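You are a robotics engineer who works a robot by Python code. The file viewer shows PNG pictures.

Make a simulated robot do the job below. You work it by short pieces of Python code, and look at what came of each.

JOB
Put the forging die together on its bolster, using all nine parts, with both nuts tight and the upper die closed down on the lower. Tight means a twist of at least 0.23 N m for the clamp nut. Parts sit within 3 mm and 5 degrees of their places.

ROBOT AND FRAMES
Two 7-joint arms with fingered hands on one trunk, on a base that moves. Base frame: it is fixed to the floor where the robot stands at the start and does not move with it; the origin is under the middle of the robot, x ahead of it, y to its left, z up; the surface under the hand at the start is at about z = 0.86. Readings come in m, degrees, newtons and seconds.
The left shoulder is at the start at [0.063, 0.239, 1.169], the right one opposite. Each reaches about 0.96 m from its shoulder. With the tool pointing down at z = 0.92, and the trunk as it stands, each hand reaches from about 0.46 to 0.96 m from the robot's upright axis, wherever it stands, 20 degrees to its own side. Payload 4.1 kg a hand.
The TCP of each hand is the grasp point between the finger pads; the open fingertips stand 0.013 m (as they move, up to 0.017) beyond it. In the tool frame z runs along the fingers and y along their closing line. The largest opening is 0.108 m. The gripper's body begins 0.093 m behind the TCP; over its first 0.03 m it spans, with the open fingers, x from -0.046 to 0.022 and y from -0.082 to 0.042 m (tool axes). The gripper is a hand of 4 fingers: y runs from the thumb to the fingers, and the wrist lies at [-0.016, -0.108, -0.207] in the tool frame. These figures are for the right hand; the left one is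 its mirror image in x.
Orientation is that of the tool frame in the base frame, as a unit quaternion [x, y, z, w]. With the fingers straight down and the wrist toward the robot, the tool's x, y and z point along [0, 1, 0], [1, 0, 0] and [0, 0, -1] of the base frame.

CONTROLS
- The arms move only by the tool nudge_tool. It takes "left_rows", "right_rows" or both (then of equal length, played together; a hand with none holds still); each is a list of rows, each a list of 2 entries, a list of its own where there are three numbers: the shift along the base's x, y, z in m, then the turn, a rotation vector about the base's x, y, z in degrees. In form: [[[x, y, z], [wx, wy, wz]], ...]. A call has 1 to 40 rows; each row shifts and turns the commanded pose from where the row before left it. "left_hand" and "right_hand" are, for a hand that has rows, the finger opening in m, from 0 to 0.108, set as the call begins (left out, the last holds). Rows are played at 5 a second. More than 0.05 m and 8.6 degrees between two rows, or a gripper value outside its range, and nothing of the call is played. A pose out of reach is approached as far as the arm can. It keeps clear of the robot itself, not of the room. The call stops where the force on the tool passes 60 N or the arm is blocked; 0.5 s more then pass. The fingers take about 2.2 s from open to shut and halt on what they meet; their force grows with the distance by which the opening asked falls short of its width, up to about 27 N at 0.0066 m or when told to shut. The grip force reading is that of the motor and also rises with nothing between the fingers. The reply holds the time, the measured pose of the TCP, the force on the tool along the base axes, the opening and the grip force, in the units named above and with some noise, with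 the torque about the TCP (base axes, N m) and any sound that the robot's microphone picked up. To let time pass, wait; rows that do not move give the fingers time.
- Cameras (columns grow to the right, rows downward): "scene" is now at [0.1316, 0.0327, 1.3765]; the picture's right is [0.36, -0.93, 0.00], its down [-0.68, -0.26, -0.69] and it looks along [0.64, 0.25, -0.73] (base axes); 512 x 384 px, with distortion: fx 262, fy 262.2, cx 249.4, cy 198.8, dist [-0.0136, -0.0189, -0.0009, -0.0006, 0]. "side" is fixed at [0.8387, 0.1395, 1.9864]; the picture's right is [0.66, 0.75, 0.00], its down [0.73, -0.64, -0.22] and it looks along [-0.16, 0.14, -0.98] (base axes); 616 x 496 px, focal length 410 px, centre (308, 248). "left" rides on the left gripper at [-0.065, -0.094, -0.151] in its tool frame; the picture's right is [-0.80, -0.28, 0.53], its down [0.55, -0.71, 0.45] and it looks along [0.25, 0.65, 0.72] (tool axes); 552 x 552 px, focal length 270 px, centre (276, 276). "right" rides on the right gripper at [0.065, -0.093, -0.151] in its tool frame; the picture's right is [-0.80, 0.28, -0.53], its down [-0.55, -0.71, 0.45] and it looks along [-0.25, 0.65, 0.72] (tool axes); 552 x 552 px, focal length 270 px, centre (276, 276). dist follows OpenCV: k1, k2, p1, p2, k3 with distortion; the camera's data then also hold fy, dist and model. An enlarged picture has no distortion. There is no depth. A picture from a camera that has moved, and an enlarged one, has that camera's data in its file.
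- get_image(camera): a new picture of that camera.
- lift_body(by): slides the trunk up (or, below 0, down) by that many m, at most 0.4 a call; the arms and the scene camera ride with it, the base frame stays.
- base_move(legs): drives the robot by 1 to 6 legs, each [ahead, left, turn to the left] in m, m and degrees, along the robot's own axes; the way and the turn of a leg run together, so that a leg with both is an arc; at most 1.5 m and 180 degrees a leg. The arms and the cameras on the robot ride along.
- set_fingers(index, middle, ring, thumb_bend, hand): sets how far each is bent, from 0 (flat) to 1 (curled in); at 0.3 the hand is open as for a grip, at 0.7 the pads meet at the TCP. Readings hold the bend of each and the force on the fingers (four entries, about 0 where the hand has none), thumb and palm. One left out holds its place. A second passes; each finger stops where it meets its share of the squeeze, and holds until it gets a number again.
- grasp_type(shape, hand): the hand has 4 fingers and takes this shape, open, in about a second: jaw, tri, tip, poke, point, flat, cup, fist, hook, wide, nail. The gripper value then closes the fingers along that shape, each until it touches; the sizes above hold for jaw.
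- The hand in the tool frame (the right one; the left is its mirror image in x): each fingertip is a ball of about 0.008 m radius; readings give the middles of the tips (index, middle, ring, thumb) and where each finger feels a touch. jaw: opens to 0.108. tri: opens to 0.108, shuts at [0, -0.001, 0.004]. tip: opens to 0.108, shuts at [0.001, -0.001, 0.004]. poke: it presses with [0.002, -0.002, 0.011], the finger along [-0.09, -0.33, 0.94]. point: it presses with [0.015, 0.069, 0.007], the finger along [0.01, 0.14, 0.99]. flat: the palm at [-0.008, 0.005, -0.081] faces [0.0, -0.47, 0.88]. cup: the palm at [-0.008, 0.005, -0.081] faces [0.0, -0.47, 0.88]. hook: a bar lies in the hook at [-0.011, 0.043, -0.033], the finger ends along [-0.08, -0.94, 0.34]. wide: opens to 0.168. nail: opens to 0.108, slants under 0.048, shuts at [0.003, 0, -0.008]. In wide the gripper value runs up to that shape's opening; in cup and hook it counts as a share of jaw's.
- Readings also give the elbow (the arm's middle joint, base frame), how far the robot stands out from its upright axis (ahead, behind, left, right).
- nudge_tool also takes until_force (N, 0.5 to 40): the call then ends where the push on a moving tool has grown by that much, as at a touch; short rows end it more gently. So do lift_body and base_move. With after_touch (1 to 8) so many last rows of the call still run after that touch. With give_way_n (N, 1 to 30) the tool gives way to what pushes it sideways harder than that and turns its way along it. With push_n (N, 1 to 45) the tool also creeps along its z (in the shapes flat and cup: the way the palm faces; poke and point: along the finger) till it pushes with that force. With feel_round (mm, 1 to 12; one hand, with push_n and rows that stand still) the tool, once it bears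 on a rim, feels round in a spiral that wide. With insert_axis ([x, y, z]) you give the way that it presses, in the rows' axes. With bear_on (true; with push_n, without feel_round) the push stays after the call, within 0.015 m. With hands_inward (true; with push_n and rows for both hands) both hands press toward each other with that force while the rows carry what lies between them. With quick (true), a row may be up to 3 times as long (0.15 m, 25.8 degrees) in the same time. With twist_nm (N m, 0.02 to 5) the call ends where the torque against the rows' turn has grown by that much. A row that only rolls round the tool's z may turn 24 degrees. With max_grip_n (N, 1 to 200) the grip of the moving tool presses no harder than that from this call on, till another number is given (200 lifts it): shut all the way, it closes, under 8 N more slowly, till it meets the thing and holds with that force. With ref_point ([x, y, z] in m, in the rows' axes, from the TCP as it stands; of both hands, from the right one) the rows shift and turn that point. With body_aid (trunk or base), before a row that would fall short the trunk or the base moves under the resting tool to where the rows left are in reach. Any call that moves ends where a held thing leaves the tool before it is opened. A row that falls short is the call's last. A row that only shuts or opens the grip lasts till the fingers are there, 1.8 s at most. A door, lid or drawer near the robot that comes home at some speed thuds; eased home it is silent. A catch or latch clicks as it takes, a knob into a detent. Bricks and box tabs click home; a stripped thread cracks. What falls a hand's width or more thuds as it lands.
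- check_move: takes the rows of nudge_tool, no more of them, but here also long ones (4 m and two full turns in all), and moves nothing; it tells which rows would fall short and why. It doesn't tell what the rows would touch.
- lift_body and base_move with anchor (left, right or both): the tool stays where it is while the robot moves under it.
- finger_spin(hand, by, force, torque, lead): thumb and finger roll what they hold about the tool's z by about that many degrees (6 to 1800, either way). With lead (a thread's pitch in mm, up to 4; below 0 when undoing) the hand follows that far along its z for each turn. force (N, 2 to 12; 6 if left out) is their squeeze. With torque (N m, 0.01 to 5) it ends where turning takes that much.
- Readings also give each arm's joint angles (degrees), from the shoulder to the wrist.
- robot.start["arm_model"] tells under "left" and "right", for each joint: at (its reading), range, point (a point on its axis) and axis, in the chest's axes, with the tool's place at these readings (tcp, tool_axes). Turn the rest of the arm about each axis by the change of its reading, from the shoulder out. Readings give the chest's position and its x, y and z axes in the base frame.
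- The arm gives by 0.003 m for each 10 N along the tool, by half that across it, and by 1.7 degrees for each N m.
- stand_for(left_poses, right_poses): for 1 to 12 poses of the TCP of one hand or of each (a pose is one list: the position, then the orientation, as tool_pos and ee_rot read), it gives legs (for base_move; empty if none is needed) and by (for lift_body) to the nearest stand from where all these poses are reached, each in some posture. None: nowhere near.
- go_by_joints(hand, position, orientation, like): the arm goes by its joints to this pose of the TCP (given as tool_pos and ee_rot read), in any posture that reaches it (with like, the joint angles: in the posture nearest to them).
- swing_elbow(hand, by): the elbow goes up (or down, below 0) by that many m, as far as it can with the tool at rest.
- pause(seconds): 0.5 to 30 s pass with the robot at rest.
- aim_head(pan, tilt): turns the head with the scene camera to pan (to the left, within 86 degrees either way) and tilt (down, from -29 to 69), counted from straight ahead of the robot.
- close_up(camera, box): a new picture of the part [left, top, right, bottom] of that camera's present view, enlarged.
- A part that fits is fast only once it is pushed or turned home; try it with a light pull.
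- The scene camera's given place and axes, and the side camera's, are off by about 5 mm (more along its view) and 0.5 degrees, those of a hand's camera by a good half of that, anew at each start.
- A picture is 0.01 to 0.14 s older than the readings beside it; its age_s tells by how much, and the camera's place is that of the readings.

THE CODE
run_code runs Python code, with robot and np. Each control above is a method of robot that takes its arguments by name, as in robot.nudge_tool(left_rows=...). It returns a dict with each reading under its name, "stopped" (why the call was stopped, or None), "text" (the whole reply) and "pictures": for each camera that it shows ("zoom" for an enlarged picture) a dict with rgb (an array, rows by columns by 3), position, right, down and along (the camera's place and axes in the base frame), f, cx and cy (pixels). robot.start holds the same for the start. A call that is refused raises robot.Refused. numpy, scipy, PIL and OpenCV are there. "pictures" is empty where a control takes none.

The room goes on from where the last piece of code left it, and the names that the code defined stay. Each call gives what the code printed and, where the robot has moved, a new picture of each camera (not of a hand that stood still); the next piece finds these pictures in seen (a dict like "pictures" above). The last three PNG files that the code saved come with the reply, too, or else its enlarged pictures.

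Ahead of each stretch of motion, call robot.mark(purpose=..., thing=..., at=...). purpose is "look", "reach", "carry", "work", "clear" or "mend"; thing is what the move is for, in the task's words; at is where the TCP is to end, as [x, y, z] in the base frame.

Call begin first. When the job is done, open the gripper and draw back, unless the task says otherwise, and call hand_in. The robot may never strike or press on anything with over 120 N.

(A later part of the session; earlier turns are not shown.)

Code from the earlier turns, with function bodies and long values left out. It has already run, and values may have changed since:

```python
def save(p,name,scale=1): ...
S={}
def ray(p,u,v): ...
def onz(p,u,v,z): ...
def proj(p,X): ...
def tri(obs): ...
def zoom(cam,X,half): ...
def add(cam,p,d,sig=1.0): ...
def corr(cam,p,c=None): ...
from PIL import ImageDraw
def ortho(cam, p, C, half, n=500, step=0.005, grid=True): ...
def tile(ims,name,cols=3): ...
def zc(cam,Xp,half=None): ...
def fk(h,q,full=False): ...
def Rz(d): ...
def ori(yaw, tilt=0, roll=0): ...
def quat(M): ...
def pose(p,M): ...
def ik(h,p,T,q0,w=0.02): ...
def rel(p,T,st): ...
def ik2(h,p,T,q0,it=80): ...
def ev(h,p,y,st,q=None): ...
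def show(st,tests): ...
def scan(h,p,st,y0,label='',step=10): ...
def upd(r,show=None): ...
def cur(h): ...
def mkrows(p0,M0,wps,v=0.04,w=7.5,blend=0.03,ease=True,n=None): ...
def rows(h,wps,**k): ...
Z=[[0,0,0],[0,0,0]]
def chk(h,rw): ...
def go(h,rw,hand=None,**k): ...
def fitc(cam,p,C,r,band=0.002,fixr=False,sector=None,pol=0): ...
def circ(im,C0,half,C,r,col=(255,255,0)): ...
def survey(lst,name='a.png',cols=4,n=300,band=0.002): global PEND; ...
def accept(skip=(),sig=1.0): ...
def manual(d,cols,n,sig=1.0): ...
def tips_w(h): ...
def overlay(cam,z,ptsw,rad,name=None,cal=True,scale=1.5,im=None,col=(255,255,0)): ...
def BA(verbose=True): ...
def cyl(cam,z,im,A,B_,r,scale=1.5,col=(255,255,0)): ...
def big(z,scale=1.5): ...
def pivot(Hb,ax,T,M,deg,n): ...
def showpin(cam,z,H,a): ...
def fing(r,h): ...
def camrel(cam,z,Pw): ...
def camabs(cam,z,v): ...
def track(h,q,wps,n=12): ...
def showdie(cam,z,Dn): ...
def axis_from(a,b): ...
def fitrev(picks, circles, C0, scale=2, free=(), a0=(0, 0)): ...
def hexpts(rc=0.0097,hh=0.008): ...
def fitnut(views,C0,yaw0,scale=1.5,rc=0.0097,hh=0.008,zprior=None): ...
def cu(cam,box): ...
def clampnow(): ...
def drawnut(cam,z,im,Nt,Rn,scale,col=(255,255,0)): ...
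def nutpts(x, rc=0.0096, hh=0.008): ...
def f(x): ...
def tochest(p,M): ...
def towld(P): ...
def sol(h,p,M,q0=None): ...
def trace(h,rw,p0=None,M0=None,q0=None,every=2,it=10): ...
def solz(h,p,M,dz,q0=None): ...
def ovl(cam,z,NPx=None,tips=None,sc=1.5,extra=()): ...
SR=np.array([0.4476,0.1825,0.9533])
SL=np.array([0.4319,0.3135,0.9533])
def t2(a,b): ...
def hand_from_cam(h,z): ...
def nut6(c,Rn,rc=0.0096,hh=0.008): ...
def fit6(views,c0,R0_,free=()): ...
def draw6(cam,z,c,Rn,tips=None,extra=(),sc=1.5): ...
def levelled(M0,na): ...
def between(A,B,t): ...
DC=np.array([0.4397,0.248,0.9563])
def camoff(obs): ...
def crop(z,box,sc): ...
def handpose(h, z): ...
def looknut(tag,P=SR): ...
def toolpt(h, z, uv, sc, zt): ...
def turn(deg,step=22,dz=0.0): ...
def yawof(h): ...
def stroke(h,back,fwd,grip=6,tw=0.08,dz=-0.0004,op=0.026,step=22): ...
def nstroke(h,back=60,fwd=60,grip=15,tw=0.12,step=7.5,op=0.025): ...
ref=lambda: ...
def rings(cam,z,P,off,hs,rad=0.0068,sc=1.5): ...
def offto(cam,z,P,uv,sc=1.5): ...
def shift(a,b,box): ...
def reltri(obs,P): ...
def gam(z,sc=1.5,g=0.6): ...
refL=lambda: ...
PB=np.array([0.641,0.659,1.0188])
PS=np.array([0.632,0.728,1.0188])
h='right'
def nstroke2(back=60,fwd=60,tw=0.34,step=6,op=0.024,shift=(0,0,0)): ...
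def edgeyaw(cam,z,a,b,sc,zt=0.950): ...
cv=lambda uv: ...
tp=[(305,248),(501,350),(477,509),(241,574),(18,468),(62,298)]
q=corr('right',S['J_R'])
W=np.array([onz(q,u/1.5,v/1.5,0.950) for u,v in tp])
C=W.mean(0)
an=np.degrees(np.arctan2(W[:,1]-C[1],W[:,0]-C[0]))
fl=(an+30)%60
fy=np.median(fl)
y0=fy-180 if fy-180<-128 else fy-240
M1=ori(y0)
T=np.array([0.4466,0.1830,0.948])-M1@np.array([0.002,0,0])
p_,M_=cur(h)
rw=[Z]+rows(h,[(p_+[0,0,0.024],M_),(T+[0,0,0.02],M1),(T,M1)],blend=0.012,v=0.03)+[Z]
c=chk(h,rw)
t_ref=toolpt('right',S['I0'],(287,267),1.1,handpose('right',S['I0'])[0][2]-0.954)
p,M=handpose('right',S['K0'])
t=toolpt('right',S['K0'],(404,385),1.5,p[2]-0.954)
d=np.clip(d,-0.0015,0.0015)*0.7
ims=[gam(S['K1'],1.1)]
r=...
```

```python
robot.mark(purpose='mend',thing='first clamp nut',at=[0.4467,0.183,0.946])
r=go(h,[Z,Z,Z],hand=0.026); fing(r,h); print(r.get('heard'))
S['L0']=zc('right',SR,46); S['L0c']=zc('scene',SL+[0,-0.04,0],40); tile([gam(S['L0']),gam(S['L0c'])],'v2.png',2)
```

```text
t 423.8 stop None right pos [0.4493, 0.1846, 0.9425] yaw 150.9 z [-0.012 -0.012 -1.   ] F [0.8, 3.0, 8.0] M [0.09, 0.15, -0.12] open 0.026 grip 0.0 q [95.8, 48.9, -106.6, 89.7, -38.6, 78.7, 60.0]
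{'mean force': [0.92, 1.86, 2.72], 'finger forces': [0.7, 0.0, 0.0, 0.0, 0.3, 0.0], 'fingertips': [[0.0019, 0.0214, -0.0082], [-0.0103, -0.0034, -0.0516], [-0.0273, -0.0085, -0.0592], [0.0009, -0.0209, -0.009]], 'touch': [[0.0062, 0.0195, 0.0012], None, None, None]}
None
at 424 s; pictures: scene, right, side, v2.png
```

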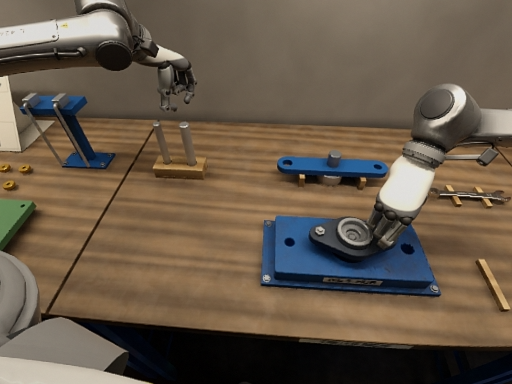

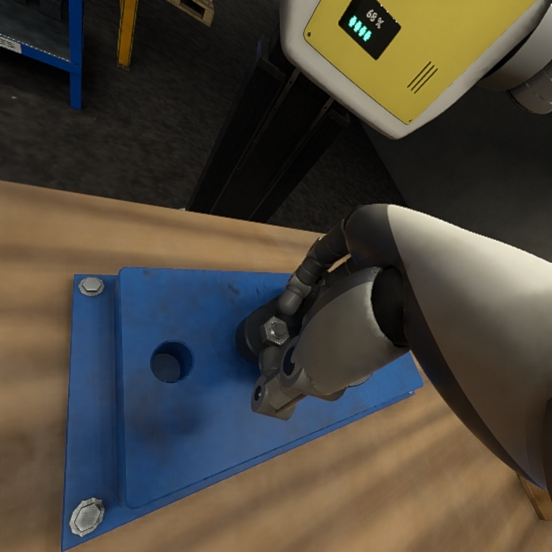

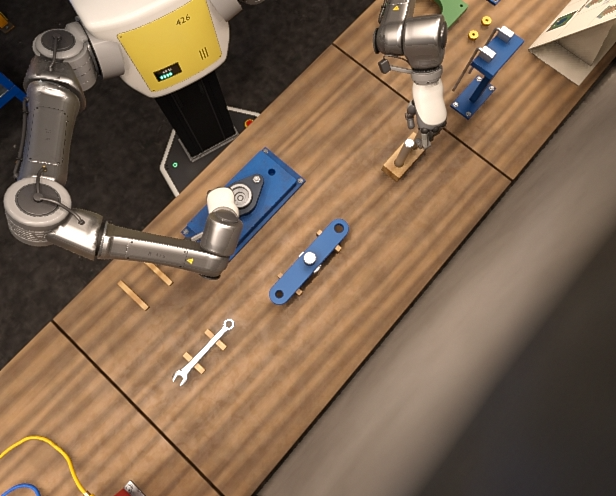

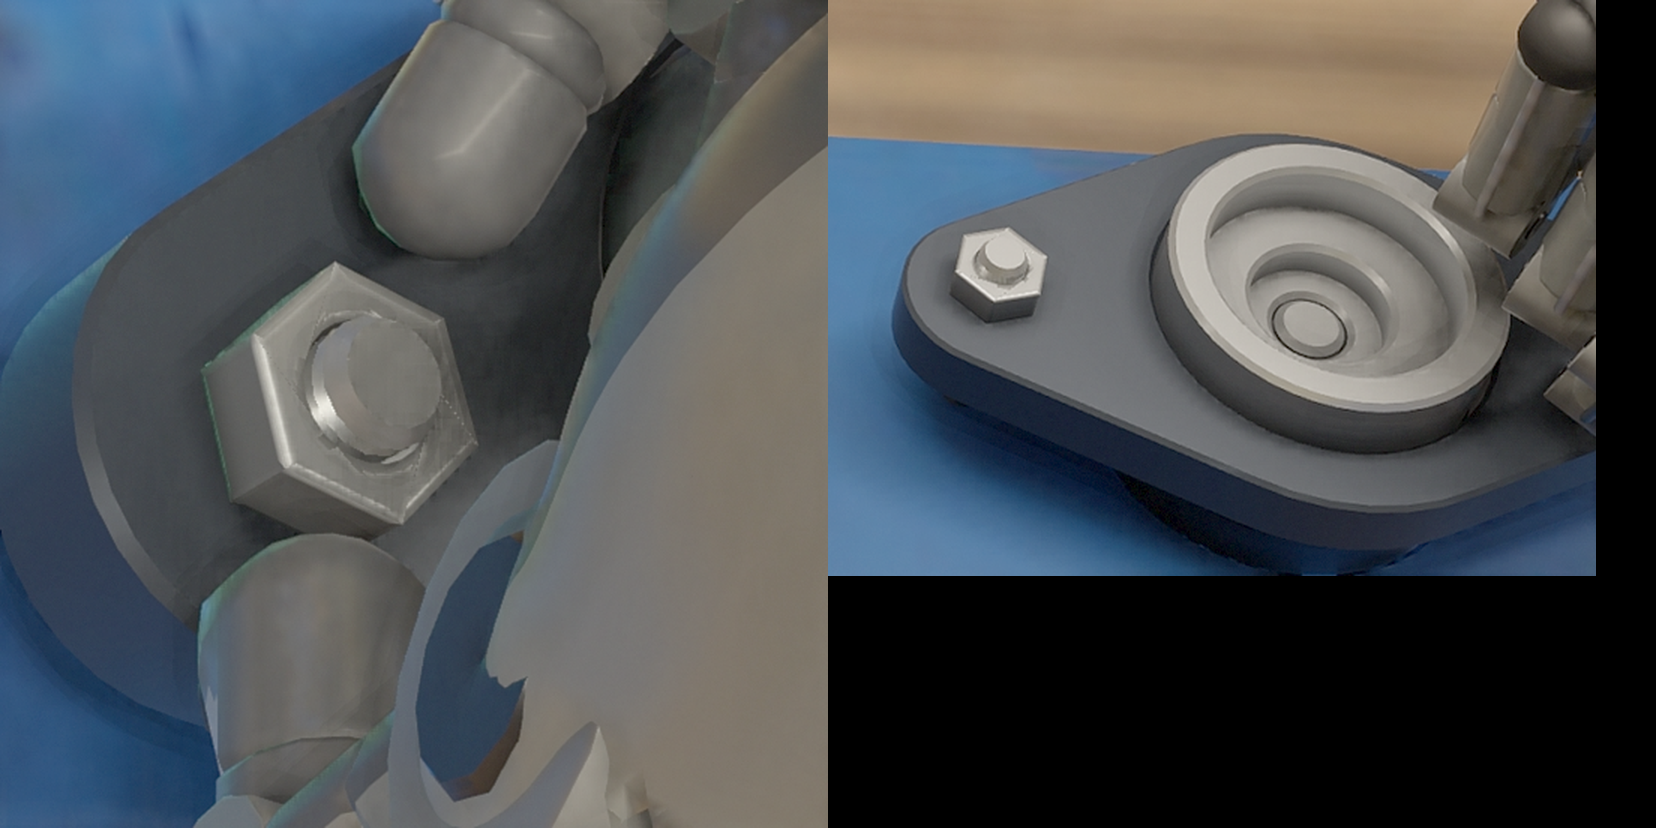

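```python
robot.mark(purpose='work',thing='first clamp nut',at=[0.4467,0.183,0.944])
r=go(h,[[[-0.0005,-0.0007,0.002],[0,0,0]]]+turn(60,20),hand=0.024,ref_point=ref()); fing(r,h)
r=go(h,[Z,Z],hand=0.0,max_grip_n=200); fing(r,h)
S['M0']=zc('right',SR,46); ims=[gam(S['M0'],1.1)]; log=[]
for k,n in enumerate((4,4,4,3)):
    r=go(h,[[[0,0,0],[0,0,-4]]]*n+[Z],twist_nm=max(0.06,0.34-(log[-1] if log else 0)),ref_point=ref()); fing(r,h); log.append(r['right_moment'][2])
    S['M%d'%(k+1)]=zc('right',SR,46); ims.append(gam(S['M%d'%(k+1)],1.1))
    if r['stopped'] or log[-1]>0.29 or log[-1]<max(log)-0.06 or r['right_tool_pos'][2]<0.941: break
print(log); tile(ims,'v2.png',3)
```

```text
t 425.0 stop stopped in row 3 (right hand): the held thing left the tool; the commanded pose is now the measured one right pos [0.446, 0.1796, 0.9435] yaw 161.6 z [ 0.006  0.005 -1.   ] F [-0.3, 1.4, 1.7] M [-0.05, 0.0, 0.03] open 0.0237 grip 0.2 q [95.4, 47.6, -104.7, 89.0, -42.4, 83.5, 53.1]
{'finger forces': [0.1, 0.0, 0.1, 0.1, 0.0, 0.0], 'fingertips': [[0.0023, 0.0197, -0.0082], [-0.0085, -0.0038, -0.0509], [-0.027, -0.0075, -0.0591], [-0.0002, -0.0199, -0.0094]]}
t 426.4 stop None right pos [0.4468, 0.1816, 0.943] yaw 161.6 z [ 0.006  0.005 -1.   ] F [1.0, 0.6, 3.3] M [-0.01, -0.07, 0.07] open 0.0086 grip 26.9 q [95.4, 47.6, -104.7, 89.0, -42.3, 83.5, 53.1]
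{'mean force': [0.56, 1.36, 4.29], 'finger forces': [23.0, 0.1, 0.0, 0.0, 23.3, 0.0], 'fingertips': [[0.0031, 0.0117, -0.0066], [-0.0088, -0.0038, -0.055], [-0.0275, -0.0078, -0.0639], [0.0011, -0.0129, -0.0095]], 'touch': [[-0.0023, 0.0083, -0.0007], None, None, [-0.0041, -0.0088, -0.0014]]}
t 427.9 stop None right pos [0.446, 0.1821, 0.9427] yaw 146.5 z [ 0.005  0.003 -1.   ] F [-2.3, -1.6, 4.8] M [0.01, -0.03, 0.26] open 0.0066 grip 26.9 q [94.8, 51.2, -105.7, 91.7, -38.8, 75.6, 63.1]
{'finger forces': [25.9, 0.0, 0.0, 0.0, 25.8, 0.0], 'fingertips': [[0.0028, 0.011, -0.0076], [-0.0091, -0.0029, -0.064], [-0.0266, -0.0034, -0.071], [0.0011, -0.014, -0.0076]], 'touch': [[-0.0021, 0.0083, -0.0011], None, None, [0.0009, -0.0085, -0.0019]]}
t 429.4 stop None right pos [0.4462, 0.1823, 0.9428] yaw 130.5 z [ 0.002  0.001 -1.   ] F [-3.8, 1.4, 5.6] M [0.02, -0.03, 0.31] open 0.0062 grip 27.2 q [93.9, 55.4, -105.9, 95.6, -36.8, 66.3, 74.1]
{'finger forces': [28.0, 0.0, 0.1, 0.0, 26.5, 0.0], 'fingertips': [[0.0029, 0.0098, -0.0074], [-0.0091, -0.0029, -0.064], [-0.0266, -0.0034, -0.071], [0.0011, -0.014, -0.0076]], 'touch': [[-0.0008, 0.0077, -0.0029], None, None, [0.002, -0.0089, -0.0009]]}
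[0.26, 0.31]
at 429 s; pictures: scene, right, side, v2.png
```

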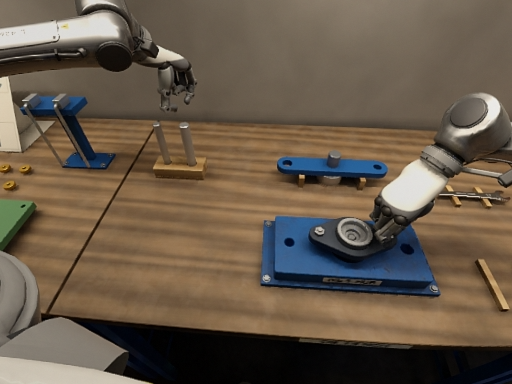

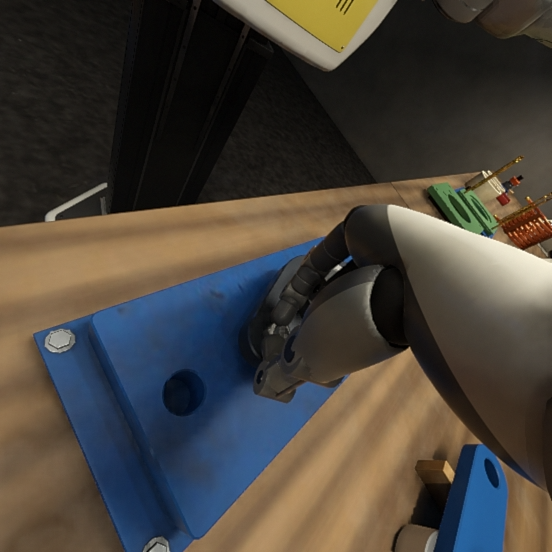

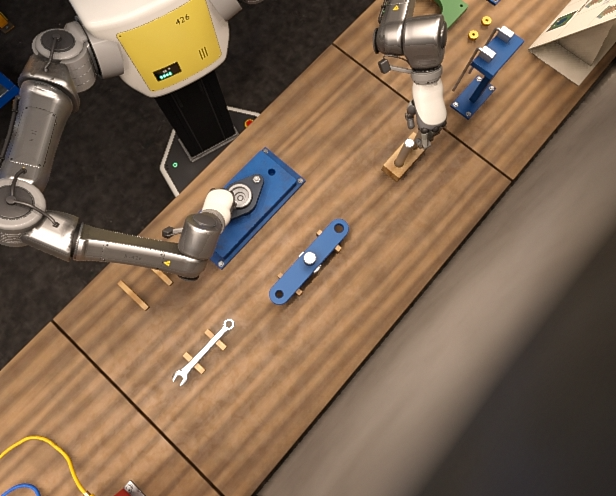

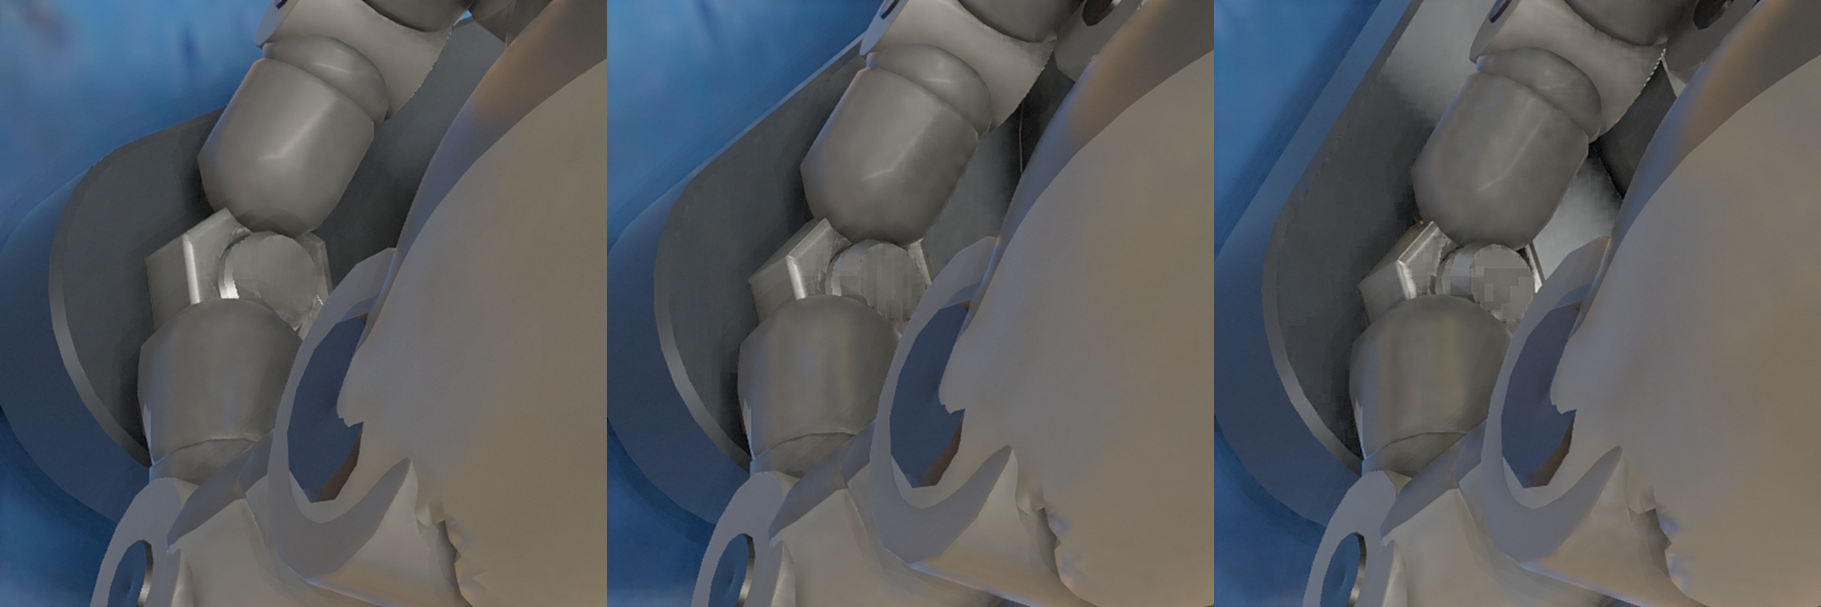

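```python
robot.mark(purpose='work',thing='first clamp nut',at=[0.4467,0.183,0.944])
r=go(h,[Z,[[0,0,0.0005],[0,0,0]]],hand=0.025)
r=go(h,turn(66,20),ref_point=ref()); fing(r,h); assert r['stopped'] is None
r=go(h,[Z,Z],hand=0.0,max_grip_n=200); fing(r,h)
S['N0']=zc('right',SR,46); ims=[crop(S['N0'],(100,150,360,350),2)]; log=[]
for k,n in enumerate((4,3,3,3)):
    r=go(h,[[[0,0,0],[0,0,-4]]]*n+[Z],twist_nm=max(0.08,0.42-(log[-1] if log else 0)),ref_point=ref()); fing(r,h); log.append(r['right_moment'][2])
    S['N%d'%(k+1)]=zc('right',SR,46); ims.append(crop(S['N%d'%(k+1)],(100,150,360,350),2))
    if r['stopped'] or log[-1]>0.36 or log[-1]<max(log)-0.04 or r['right_tool_pos'][2]<0.941: break
print(log); tile([crop(S['M2'],(100,150,360,350),2)]+ims,'v2.png',3)
```

```text
t 432.4 stop None right pos [0.4482, 0.1815, 0.9431] yaw 129.9 z [ 0.007 -0.002 -1.   ] F [0.1, 0.5, 1.6] M [-0.05, 0.0, 0.01] open 0.0257 grip 0.1 q [93.9, 55.6, -105.9, 95.8, -36.9, 65.8, 74.7]
t 433.8 stop None right pos [0.4463, 0.1803, 0.9439] yaw -164.1 z [ 0.005  0.006 -1.   ] F [-1.0, 1.0, 3.2] M [-0.01, 0.09, -0.02] open 0.0254 grip 0.1 q [97.7, 40.6, -103.9, 87.7, -53.9, 95.4, 30.4]
{'finger forces': [0.3, 0.1, 0.0, 0.0, 0.0, 0.0], 'fingertips': [[0.0012, 0.0209, -0.0065], [-0.0092, -0.0049, -0.0505], [-0.0269, -0.0067, -0.0602], [0.0002, -0.0218, -0.009]]}
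t 435.3 stop None right pos [0.4448, 0.1828, 0.9432] yaw -164.2 z [ 0.001  0.004 -1.   ] F [-0.9, 1.1, 5.1] M [0.05, -0.05, -0.02] open 0.0061 grip 26.6 q [97.8, 40.5, -103.9, 87.5, -53.7, 95.7, 30.5]
{'mean force': [-0.25, 1.21, 4.45], 'finger forces': [25.1, 0.0, 0.1, 0.1, 24.8, 0.0], 'fingertips': [[0.0036, 0.011, -0.0068], [-0.0086, -0.0037, -0.0549], [-0.0267, -0.0066, -0.064], [0.0014, -0.0151, -0.0081]], 'touch': [[-0.0026, 0.0066, 0.0006], None, None, [-0.0043, -0.0103, -0.0005]]}
t 437.6 stop None right pos [0.4448, 0.1831, 0.9431] yaw -179.5 z [ 0.004  0.01  -1.   ] F [-1.1, 0.8, 4.8] M [0.0, -0.04, 0.31] open 0.0061 grip 27.4 q [96.0, 43.3, -103.5, 87.3, -48.5, 91.3, 40.9]
{'finger forces': [26.6, 0.0, 0.0, 0.1, 25.6, 0.1], 'fingertips': [[0.0036, 0.011, -0.0068], [-0.0088, -0.0027, -0.0641], [-0.0264, -0.0042, -0.0712], [0.0014, -0.0151, -0.0081]], 'touch': [[-0.0024, 0.0069, 0.0003], None, None, [0.0035, -0.0114, 0.0016]]}
t 438.9 stop None right pos [0.446, 0.1837, 0.9435] yaw 168.6 z [ 0.003  0.005 -1.   ] F [-2.3, 3.8, 4.0] M [0.01, 0.0, 0.34] open 0.0058 grip 26.6 q [95.8, 45.8, -104.6, 88.2, -44.3, 86.4, 48.5]
{'finger forces': [28.2, 0.0, 0.0, 0.0, 26.1, 0.0], 'fingertips': [[0.0036, 0.011, -0.0068], [-0.0088, -0.0027, -0.0641], [-0.0264, -0.0042, -0.0712], [0.0014, -0.0151, -0.0081]], 'touch': [[-0.0009, 0.0078, 0.0005], None, None, [0.0031, -0.0102, 0.0003]]}
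t 439.8 stop None right pos [0.4458, 0.1813, 0.9428] yaw 156.6 z [ 0.  0. -1.] F [-4.1, -1.3, 3.9] M [0.01, 0.06, 0.33] open 0.0059 grip 26.8 q [94.7, 48.6, -104.5, 89.5, -41.4, 81.4, 56.8]
{'finger forces': [32.9, 0.0, 0.1, 0.1, 27.5, 0.1], 'fingertips': [[0.004, 0.0117, -0.0073], [-0.0088, -0.0027, -0.0641], [-0.0264, -0.0042, -0.0712], [0.0014, -0.0159, -0.0066]], 'touch': [[-0.0007, 0.0082, 0.0001], None, None, [0.0, -0.0113, 0.0006]]}
t 440.8 stop None right pos [0.4449, 0.1806, 0.9439] yaw 144.5 z [ 0.005 -0.002 -1.   ] F [-6.9, -3.1, 5.2] M [0.01, 0.02, 0.23] open 0.0058 grip 26.9 q [93.9, 51.9, -104.5, 92.2, -39.5, 74.9, 65.3]
{'finger forces': [36.1, 0.0, 0.0, 0.1, 27.1, 0.1], 'fingertips': [[0.0043, 0.0126, -0.006], [-0.0088, -0.0027, -0.0641], [-0.0264, -0.0042, -0.0712], [0.0014, -0.0159, -0.0066]], 'touch': [[-0.0007, 0.0078, 0.0009], None, None, [-0.0044, -0.0105, 0.0012]]}
[0.31, 0.34, 0.33, 0.23]
at 441 s; pictures: scene, right, side, v2.png
```

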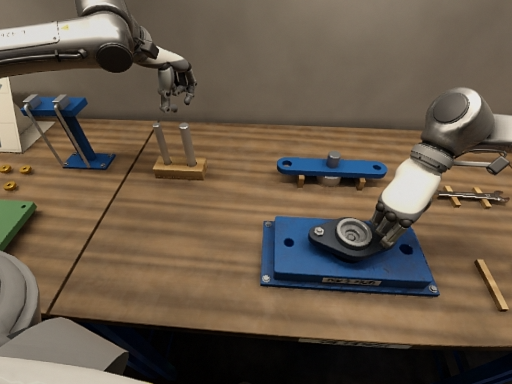

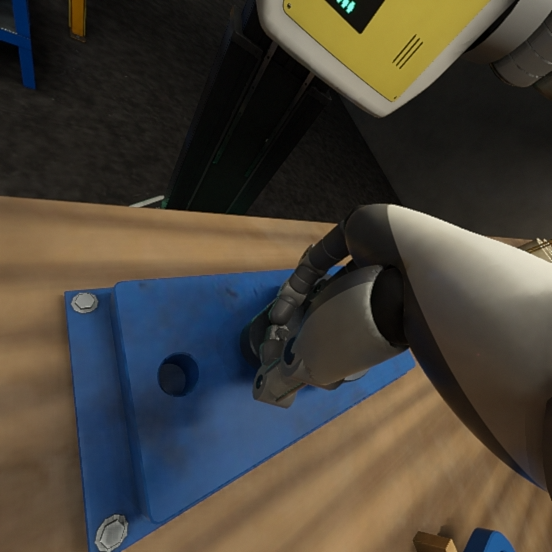

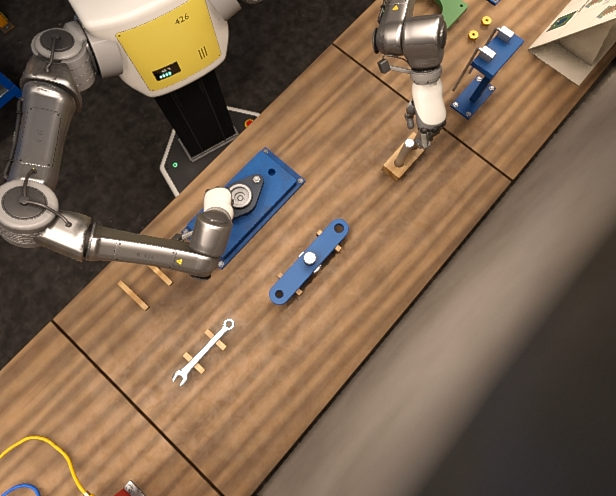

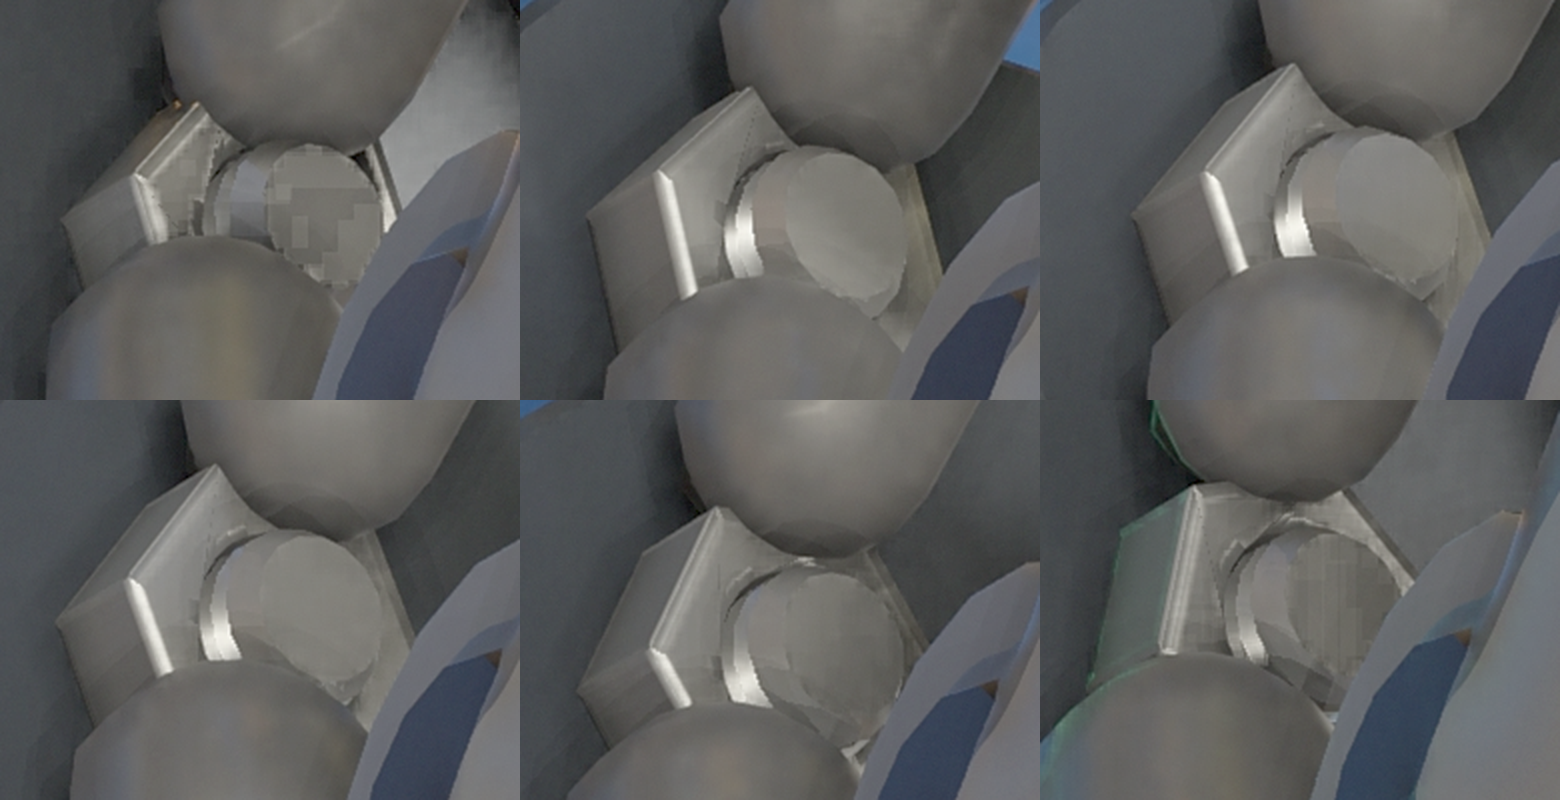

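```python
S['P_l']=zc('left',(PB+PS)/2-[0,0,0.05],100); S['P_c']=zc('scene',(PB+PS)/2-[0,0,0.06],48); S['P_r']=zc('right',PB,46)
def cylo(cam,z,im,A,B,r_,sc=1.5,col=(255,0,0)):
    q=corr(cam,z); d=ImageDraw.Draw(im); ax=(B-A)/np.linalg.norm(B-A); e1=np.cross(ax,[1.,0,0]); e1/=np.linalg.norm(e1); e2=np.cross(ax,e1); t=np.linspace(0,6.283,50)
    for c_ in (A,B):
        u=proj(q,c_+r_*(np.outer(np.cos(t),e1)+np.outer(np.sin(t),e2)))*sc-.5; d.line([tuple(a) for a in u],fill=col)
    n_=np.cross(ax,A-q['position']); n_/=np.linalg.norm(n_)
    for s_ in (1,-1):
        u=proj(q,np.array([A,B])+s_*r_*n_)*sc-.5; d.line([tuple(a) for a in u],fill=col)
    return im
ims=[]
for cam,k in(('left','P_l'),('scene','P_c')):
    im=gam(S[k],1.7)
    cylo(cam,S[k],im,PB,np.r_[PB[:2],0.894],0.0125,1.7); cylo(cam,S[k],im,PS,np.r_[PS[:2],0.894],0.010,1.7); ims.append(im)
tile(ims,'v2.png',2)
```

```text
at 441 s; pictures: v2.png
```

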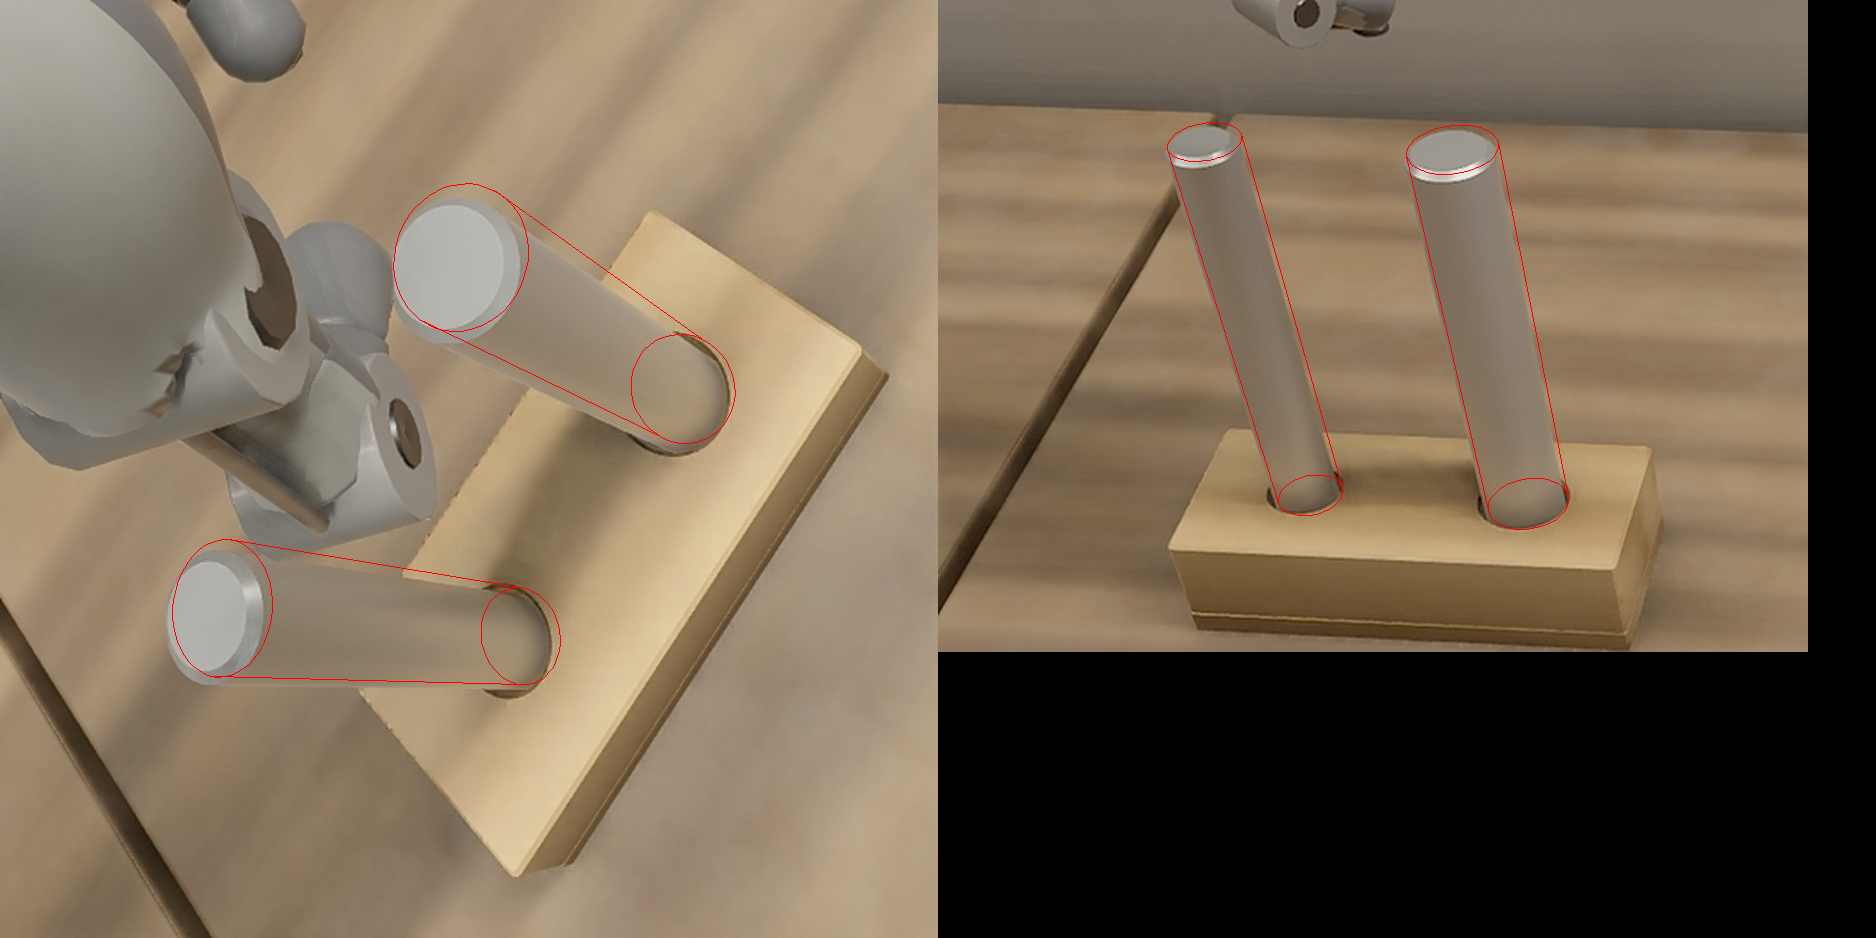

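```python
ql=corr('left',S['P_l']); qc=corr('scene',S['P_c'])
PBl=onz(ql,450/1.7,267/1.7,1.0188); PSl=onz(ql,210/1.7,615/1.7,1.0188)
print(PBl,PSl,tri([(ql,450/1.7,267/1.7),(qc,513/1.7,152/1.7)]),tri([(ql,210/1.7,615/1.7),(qc,262/1.7,141/1.7)]))
print(handpose('left',S['P_l'])[0],cur('left')[0])
PG=np.array([0.0005,0.0005,0]); MB=ori(-28)
TB=np.r_[(PBl[:2]+PB[:2])/2,0.997]-MB@PG
pr_,Mr=cur('right')
rr=[Z,Z]+rows('right',[(pr_+[0,0,0.012],Mr),(pr_+[0,-0.02,0.04],ori(-200)),((0.455,0.06,1.01),ori(-110)),((0.46,-0.01,1.01),ori(-20)),((0.46,-0.03,1.0),ori(25))],blend=0.012,w=8.2)
rl=[Z]*4+rows('left',[(TB+[0,0,0.04],MB),(TB,MB)],v=0.015)
n=max(len(rl),len(rr))+1; print(n)
rl=[Z]*(n-1-len(rl))+rl+[Z]; rr+=[Z]*(n-len(rr))
c=robot.check_move(left_rows=rl,right_rows=rr); print(c['text'].split('\n')[0])
```

```text
[0.6411 0.6615 1.0188] [0.6327 0.7305 1.0188] (array([0.6425, 0.6613, 1.0168]), [0.6, 0.6]) (array([0.633 , 0.7305, 1.0184]), [0.2, 0.2])
[0.6427 0.6585 1.0631] [0.642  0.6577 1.0631]
35
right hand would fall short: row 33 (row 33: joint 7 at its end (1 is at the shoulder); short by 0.001 m and 3.0 degrees; another posture of the arm reaches the last pose; with body_aid the robot looks for a place from which the rows are in reach)
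at 441 s; pictures: scene, side
```

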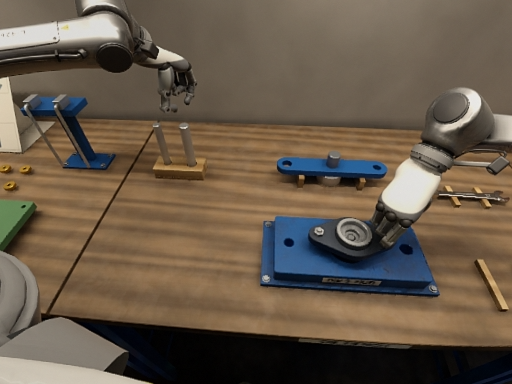

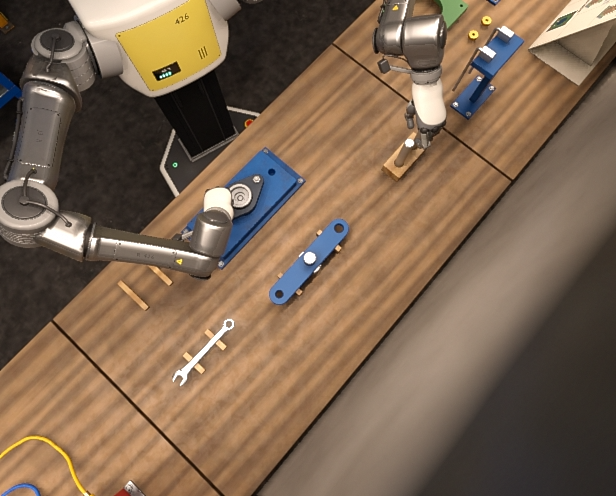

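```python
rr=[Z,Z]+rows('right',[(pr_+[0,0,0.012],Mr),(pr_+[0,-0.02,0.04],ori(-200)),((0.455,0.06,1.01),ori(-110)),((0.46,-0.01,1.01),ori(-20)),((0.46,-0.03,1.0),ori(14))],blend=0.012,w=8.2)
rl=rows('left',[(TB+[0,0,0.04],MB),(TB,MB)],v=0.015)
n=len(rr)+1
rl=[Z]*(n-3-len(rl))+rl+[Z]*3; rr+=[Z]*(n-len(rr))
c=robot.check_move(left_rows=rl,right_rows=rr); print(c['text'].split('\n')[0]); assert 'every row' in c['text']
robot.mark(purpose='reach',thing='big pillar',at=TB.tolist())
upd(robot.grasp_type(shape='tri',hand='left'))
r=upd(robot.nudge_tool(left_rows=rl,right_rows=rr,left_hand=0.042,right_hand=0.027),'left'); upd(r,'right'); fing(r,'left')
S['Q_l']=zc('left',PB-[0,0,0.015],70); S['Q_c']=zc('scene',PB-[0,0,0.015],28); S['Q_n']=zc('scene',DC,50)
tw=tips_w('left')[[0,1,3]]
tile([ovl('left',S['Q_l'],tips=tw),ovl('scene',S['Q_c'],tips=tw),gam(S['Q_n'])],'v2.png',2)
```

```text
every row is in reach
t 451.2 stop None left pos [0.6401, 0.6606, 0.9968] yaw -27.6 z [-0.003  0.001 -1.   ] F [-0.2, 0.0, 0.4] M [0.0, -0.03, -0.03] open 0.0437 grip 0.0 q [61.6, 93.3, -64.8, 121.4, 75.5, -46.9, 34.3]
t 451.2 stop None right pos [0.4615, -0.0279, 0.9975] yaw 13.3 z [ 0.005 -0.004 -1.   ] F [-0.3, -0.2, -0.8] M [0.04, 0.05, 0.01] open 0.027 grip 0.0 q [103.4, 93.5, -110.6, 114.2, -87.7, 35.4, -161.8]
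{'finger forces': [0.0, 0.1, 0.0, 0.0, 0.0, 0.0], 'fingertips': [[-0.0101, 0.0284, 0.0037], [0.0088, 0.0292, 0.0034], [0.0276, -0.0078, -0.0601], [0.0024, -0.0305, 0.0024]]}
at 451 s; pictures: scene, right, left, side, v2.png
```

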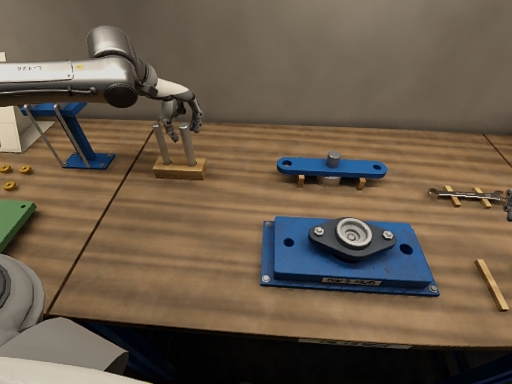

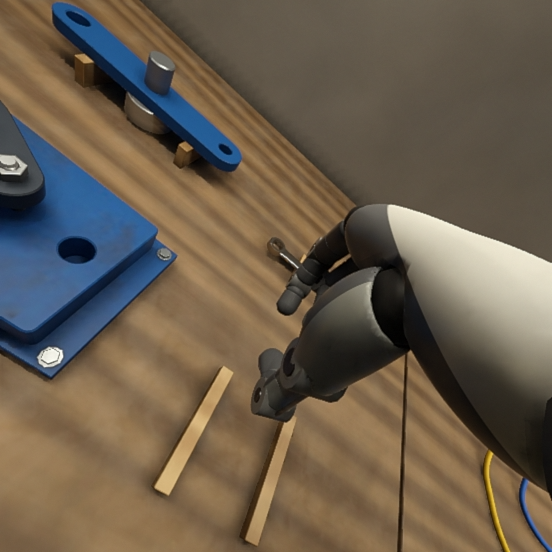

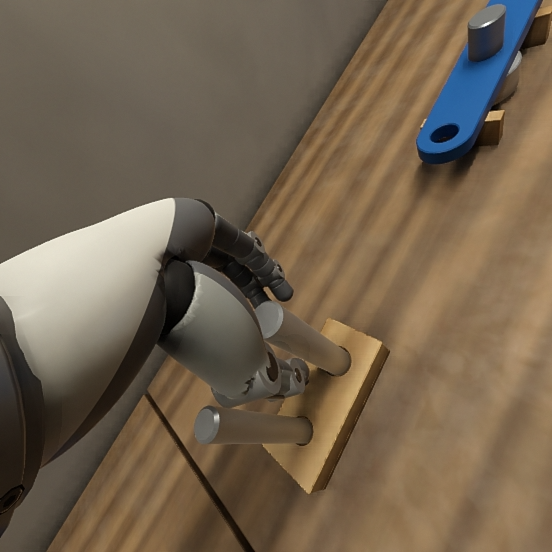

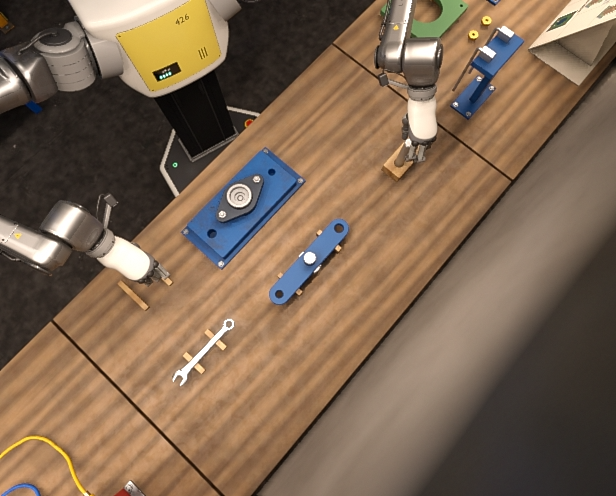

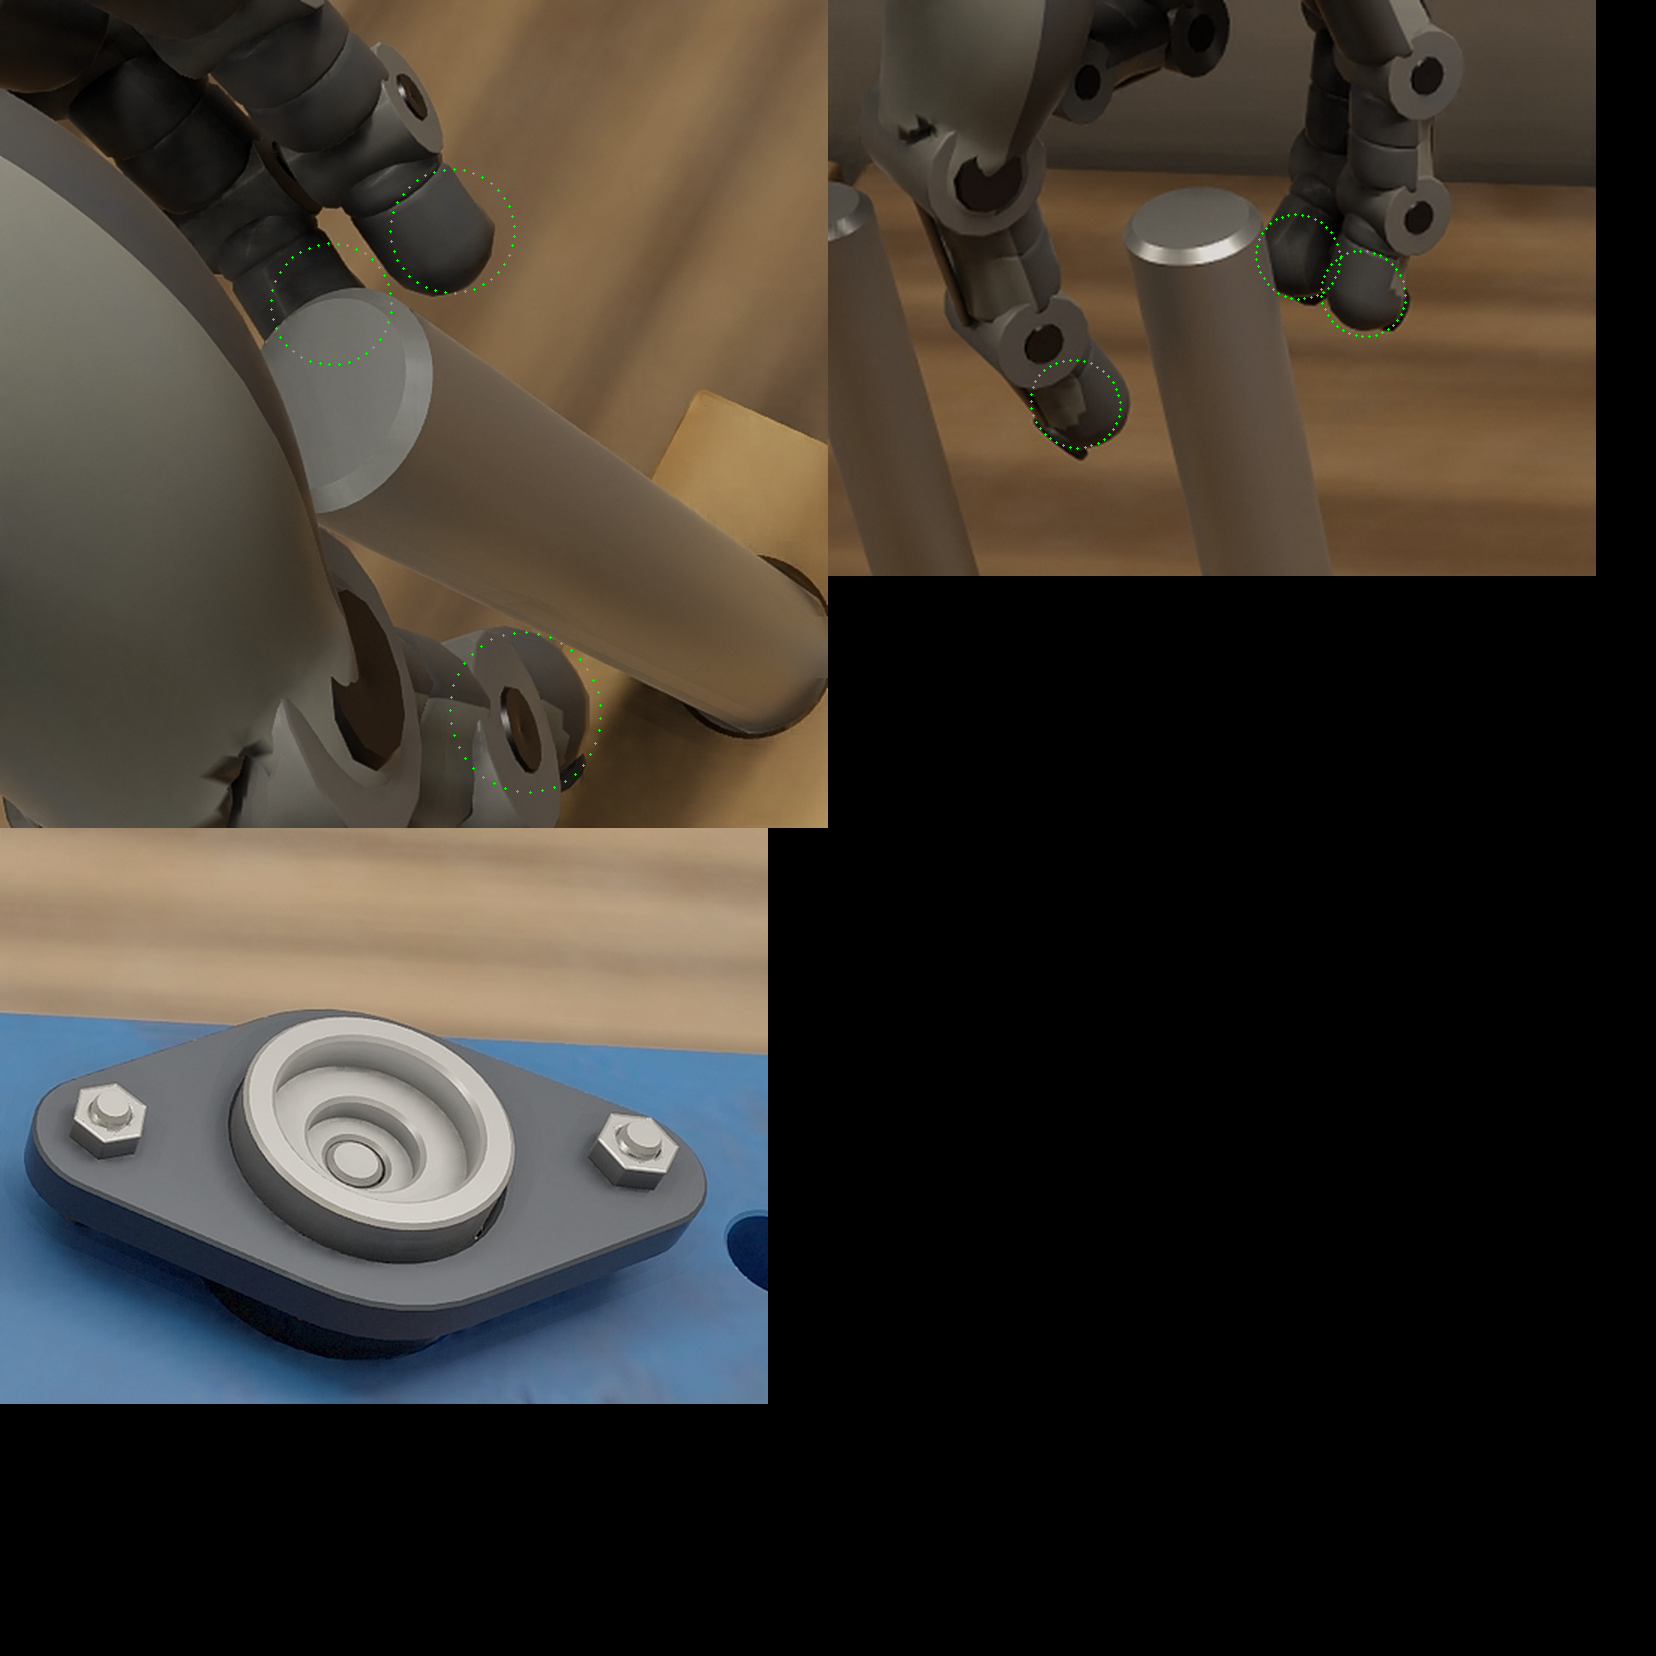

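```python
p,M=handpose('left',S['Q_l']); X_,e_=tri([(corr('left',S['Q_l']),335/1.5,395/1.5),(corr('scene',S['Q_c']),366/1.5,217/1.5)]); print(X_,e_,M.T@(X_-p))
robot.mark(purpose='reach',thing='big pillar',at=TB.tolist())
r=go('left',[Z,Z],hand=0.0,max_grip_n=22); fing(r,'left')
S['R0']=cu('left',[200,250,380,430])
robot.mark(purpose='carry',thing='big pillar',at=(TB+[0,0,0.012]).tolist())
r=go('left',[[[0,0,0.003],[0,0,0]],[[0,0,0.005],[0,0,0]],[[0,0,0.004],[0,0,0]],Z,Z,Z]); fing(r,'left')
S['R1']=cu('left',[200,250,380,430]); tile([gam(S['R0']),gam(S['R1'])],'v2.png',2)
```

```text
[0.6417 0.6611 1.0174] [1.1, 1.1] [-0.0002  0.0005 -0.0209]
t 453.1 stop None left pos [0.6403, 0.6606, 0.9964] yaw -27.6 z [-0.004 -0.    -1.   ] F [0.8, -1.0, -0.4] M [-0.02, -0.04, 0.04] open 0.018 grip 16.0 q [61.6, 93.3, -64.8, 121.4, 75.5, -46.8, 34.4]
{'mean force': [0.42, -0.07, 0.25], 'finger forces': [7.1, 6.0, 0.1, 0.0, 12.0, 0.0], 'fingertips': [[-0.01, 0.0154, 0.0044], [0.0104, 0.0136, 0.004], [0.0271, -0.0068, -0.063], [0.0005, -0.0192, 0.0031]], 'touch': [[-0.0077, 0.0094, 0.0041], [0.0062, 0.0095, 0.0042], None, [0.0018, -0.0119, 0.0027]]}
t 454.8 stop None left pos [0.6407, 0.6619, 1.008] yaw -27.6 z [-0.002 -0.001 -1.   ] F [0.8, 0.9, -5.8] M [-0.01, -0.03, 0.02] open 0.0159 grip 22.1 q [62.6, 93.8, -64.1, 121.4, 77.3, -47.9, 33.5]
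{'mean force': [0.3, -0.2, -5.66], 'finger forces': [10.5, 9.2, 0.1, 0.1, 18.0, 0.0], 'fingertips': [[-0.01, 0.0154, 0.0044], [0.0111, 0.0127, 0.0037], [0.0272, -0.0036, -0.0708], [0.0006, -0.0167, 0.002]], 'touch': [[-0.0078, 0.0103, 0.0045], [0.0065, 0.0094, 0.0055], None, [0.0009, -0.0123, 0.0018]]}
at 455 s; pictures: scene, left, side, v2.png
```

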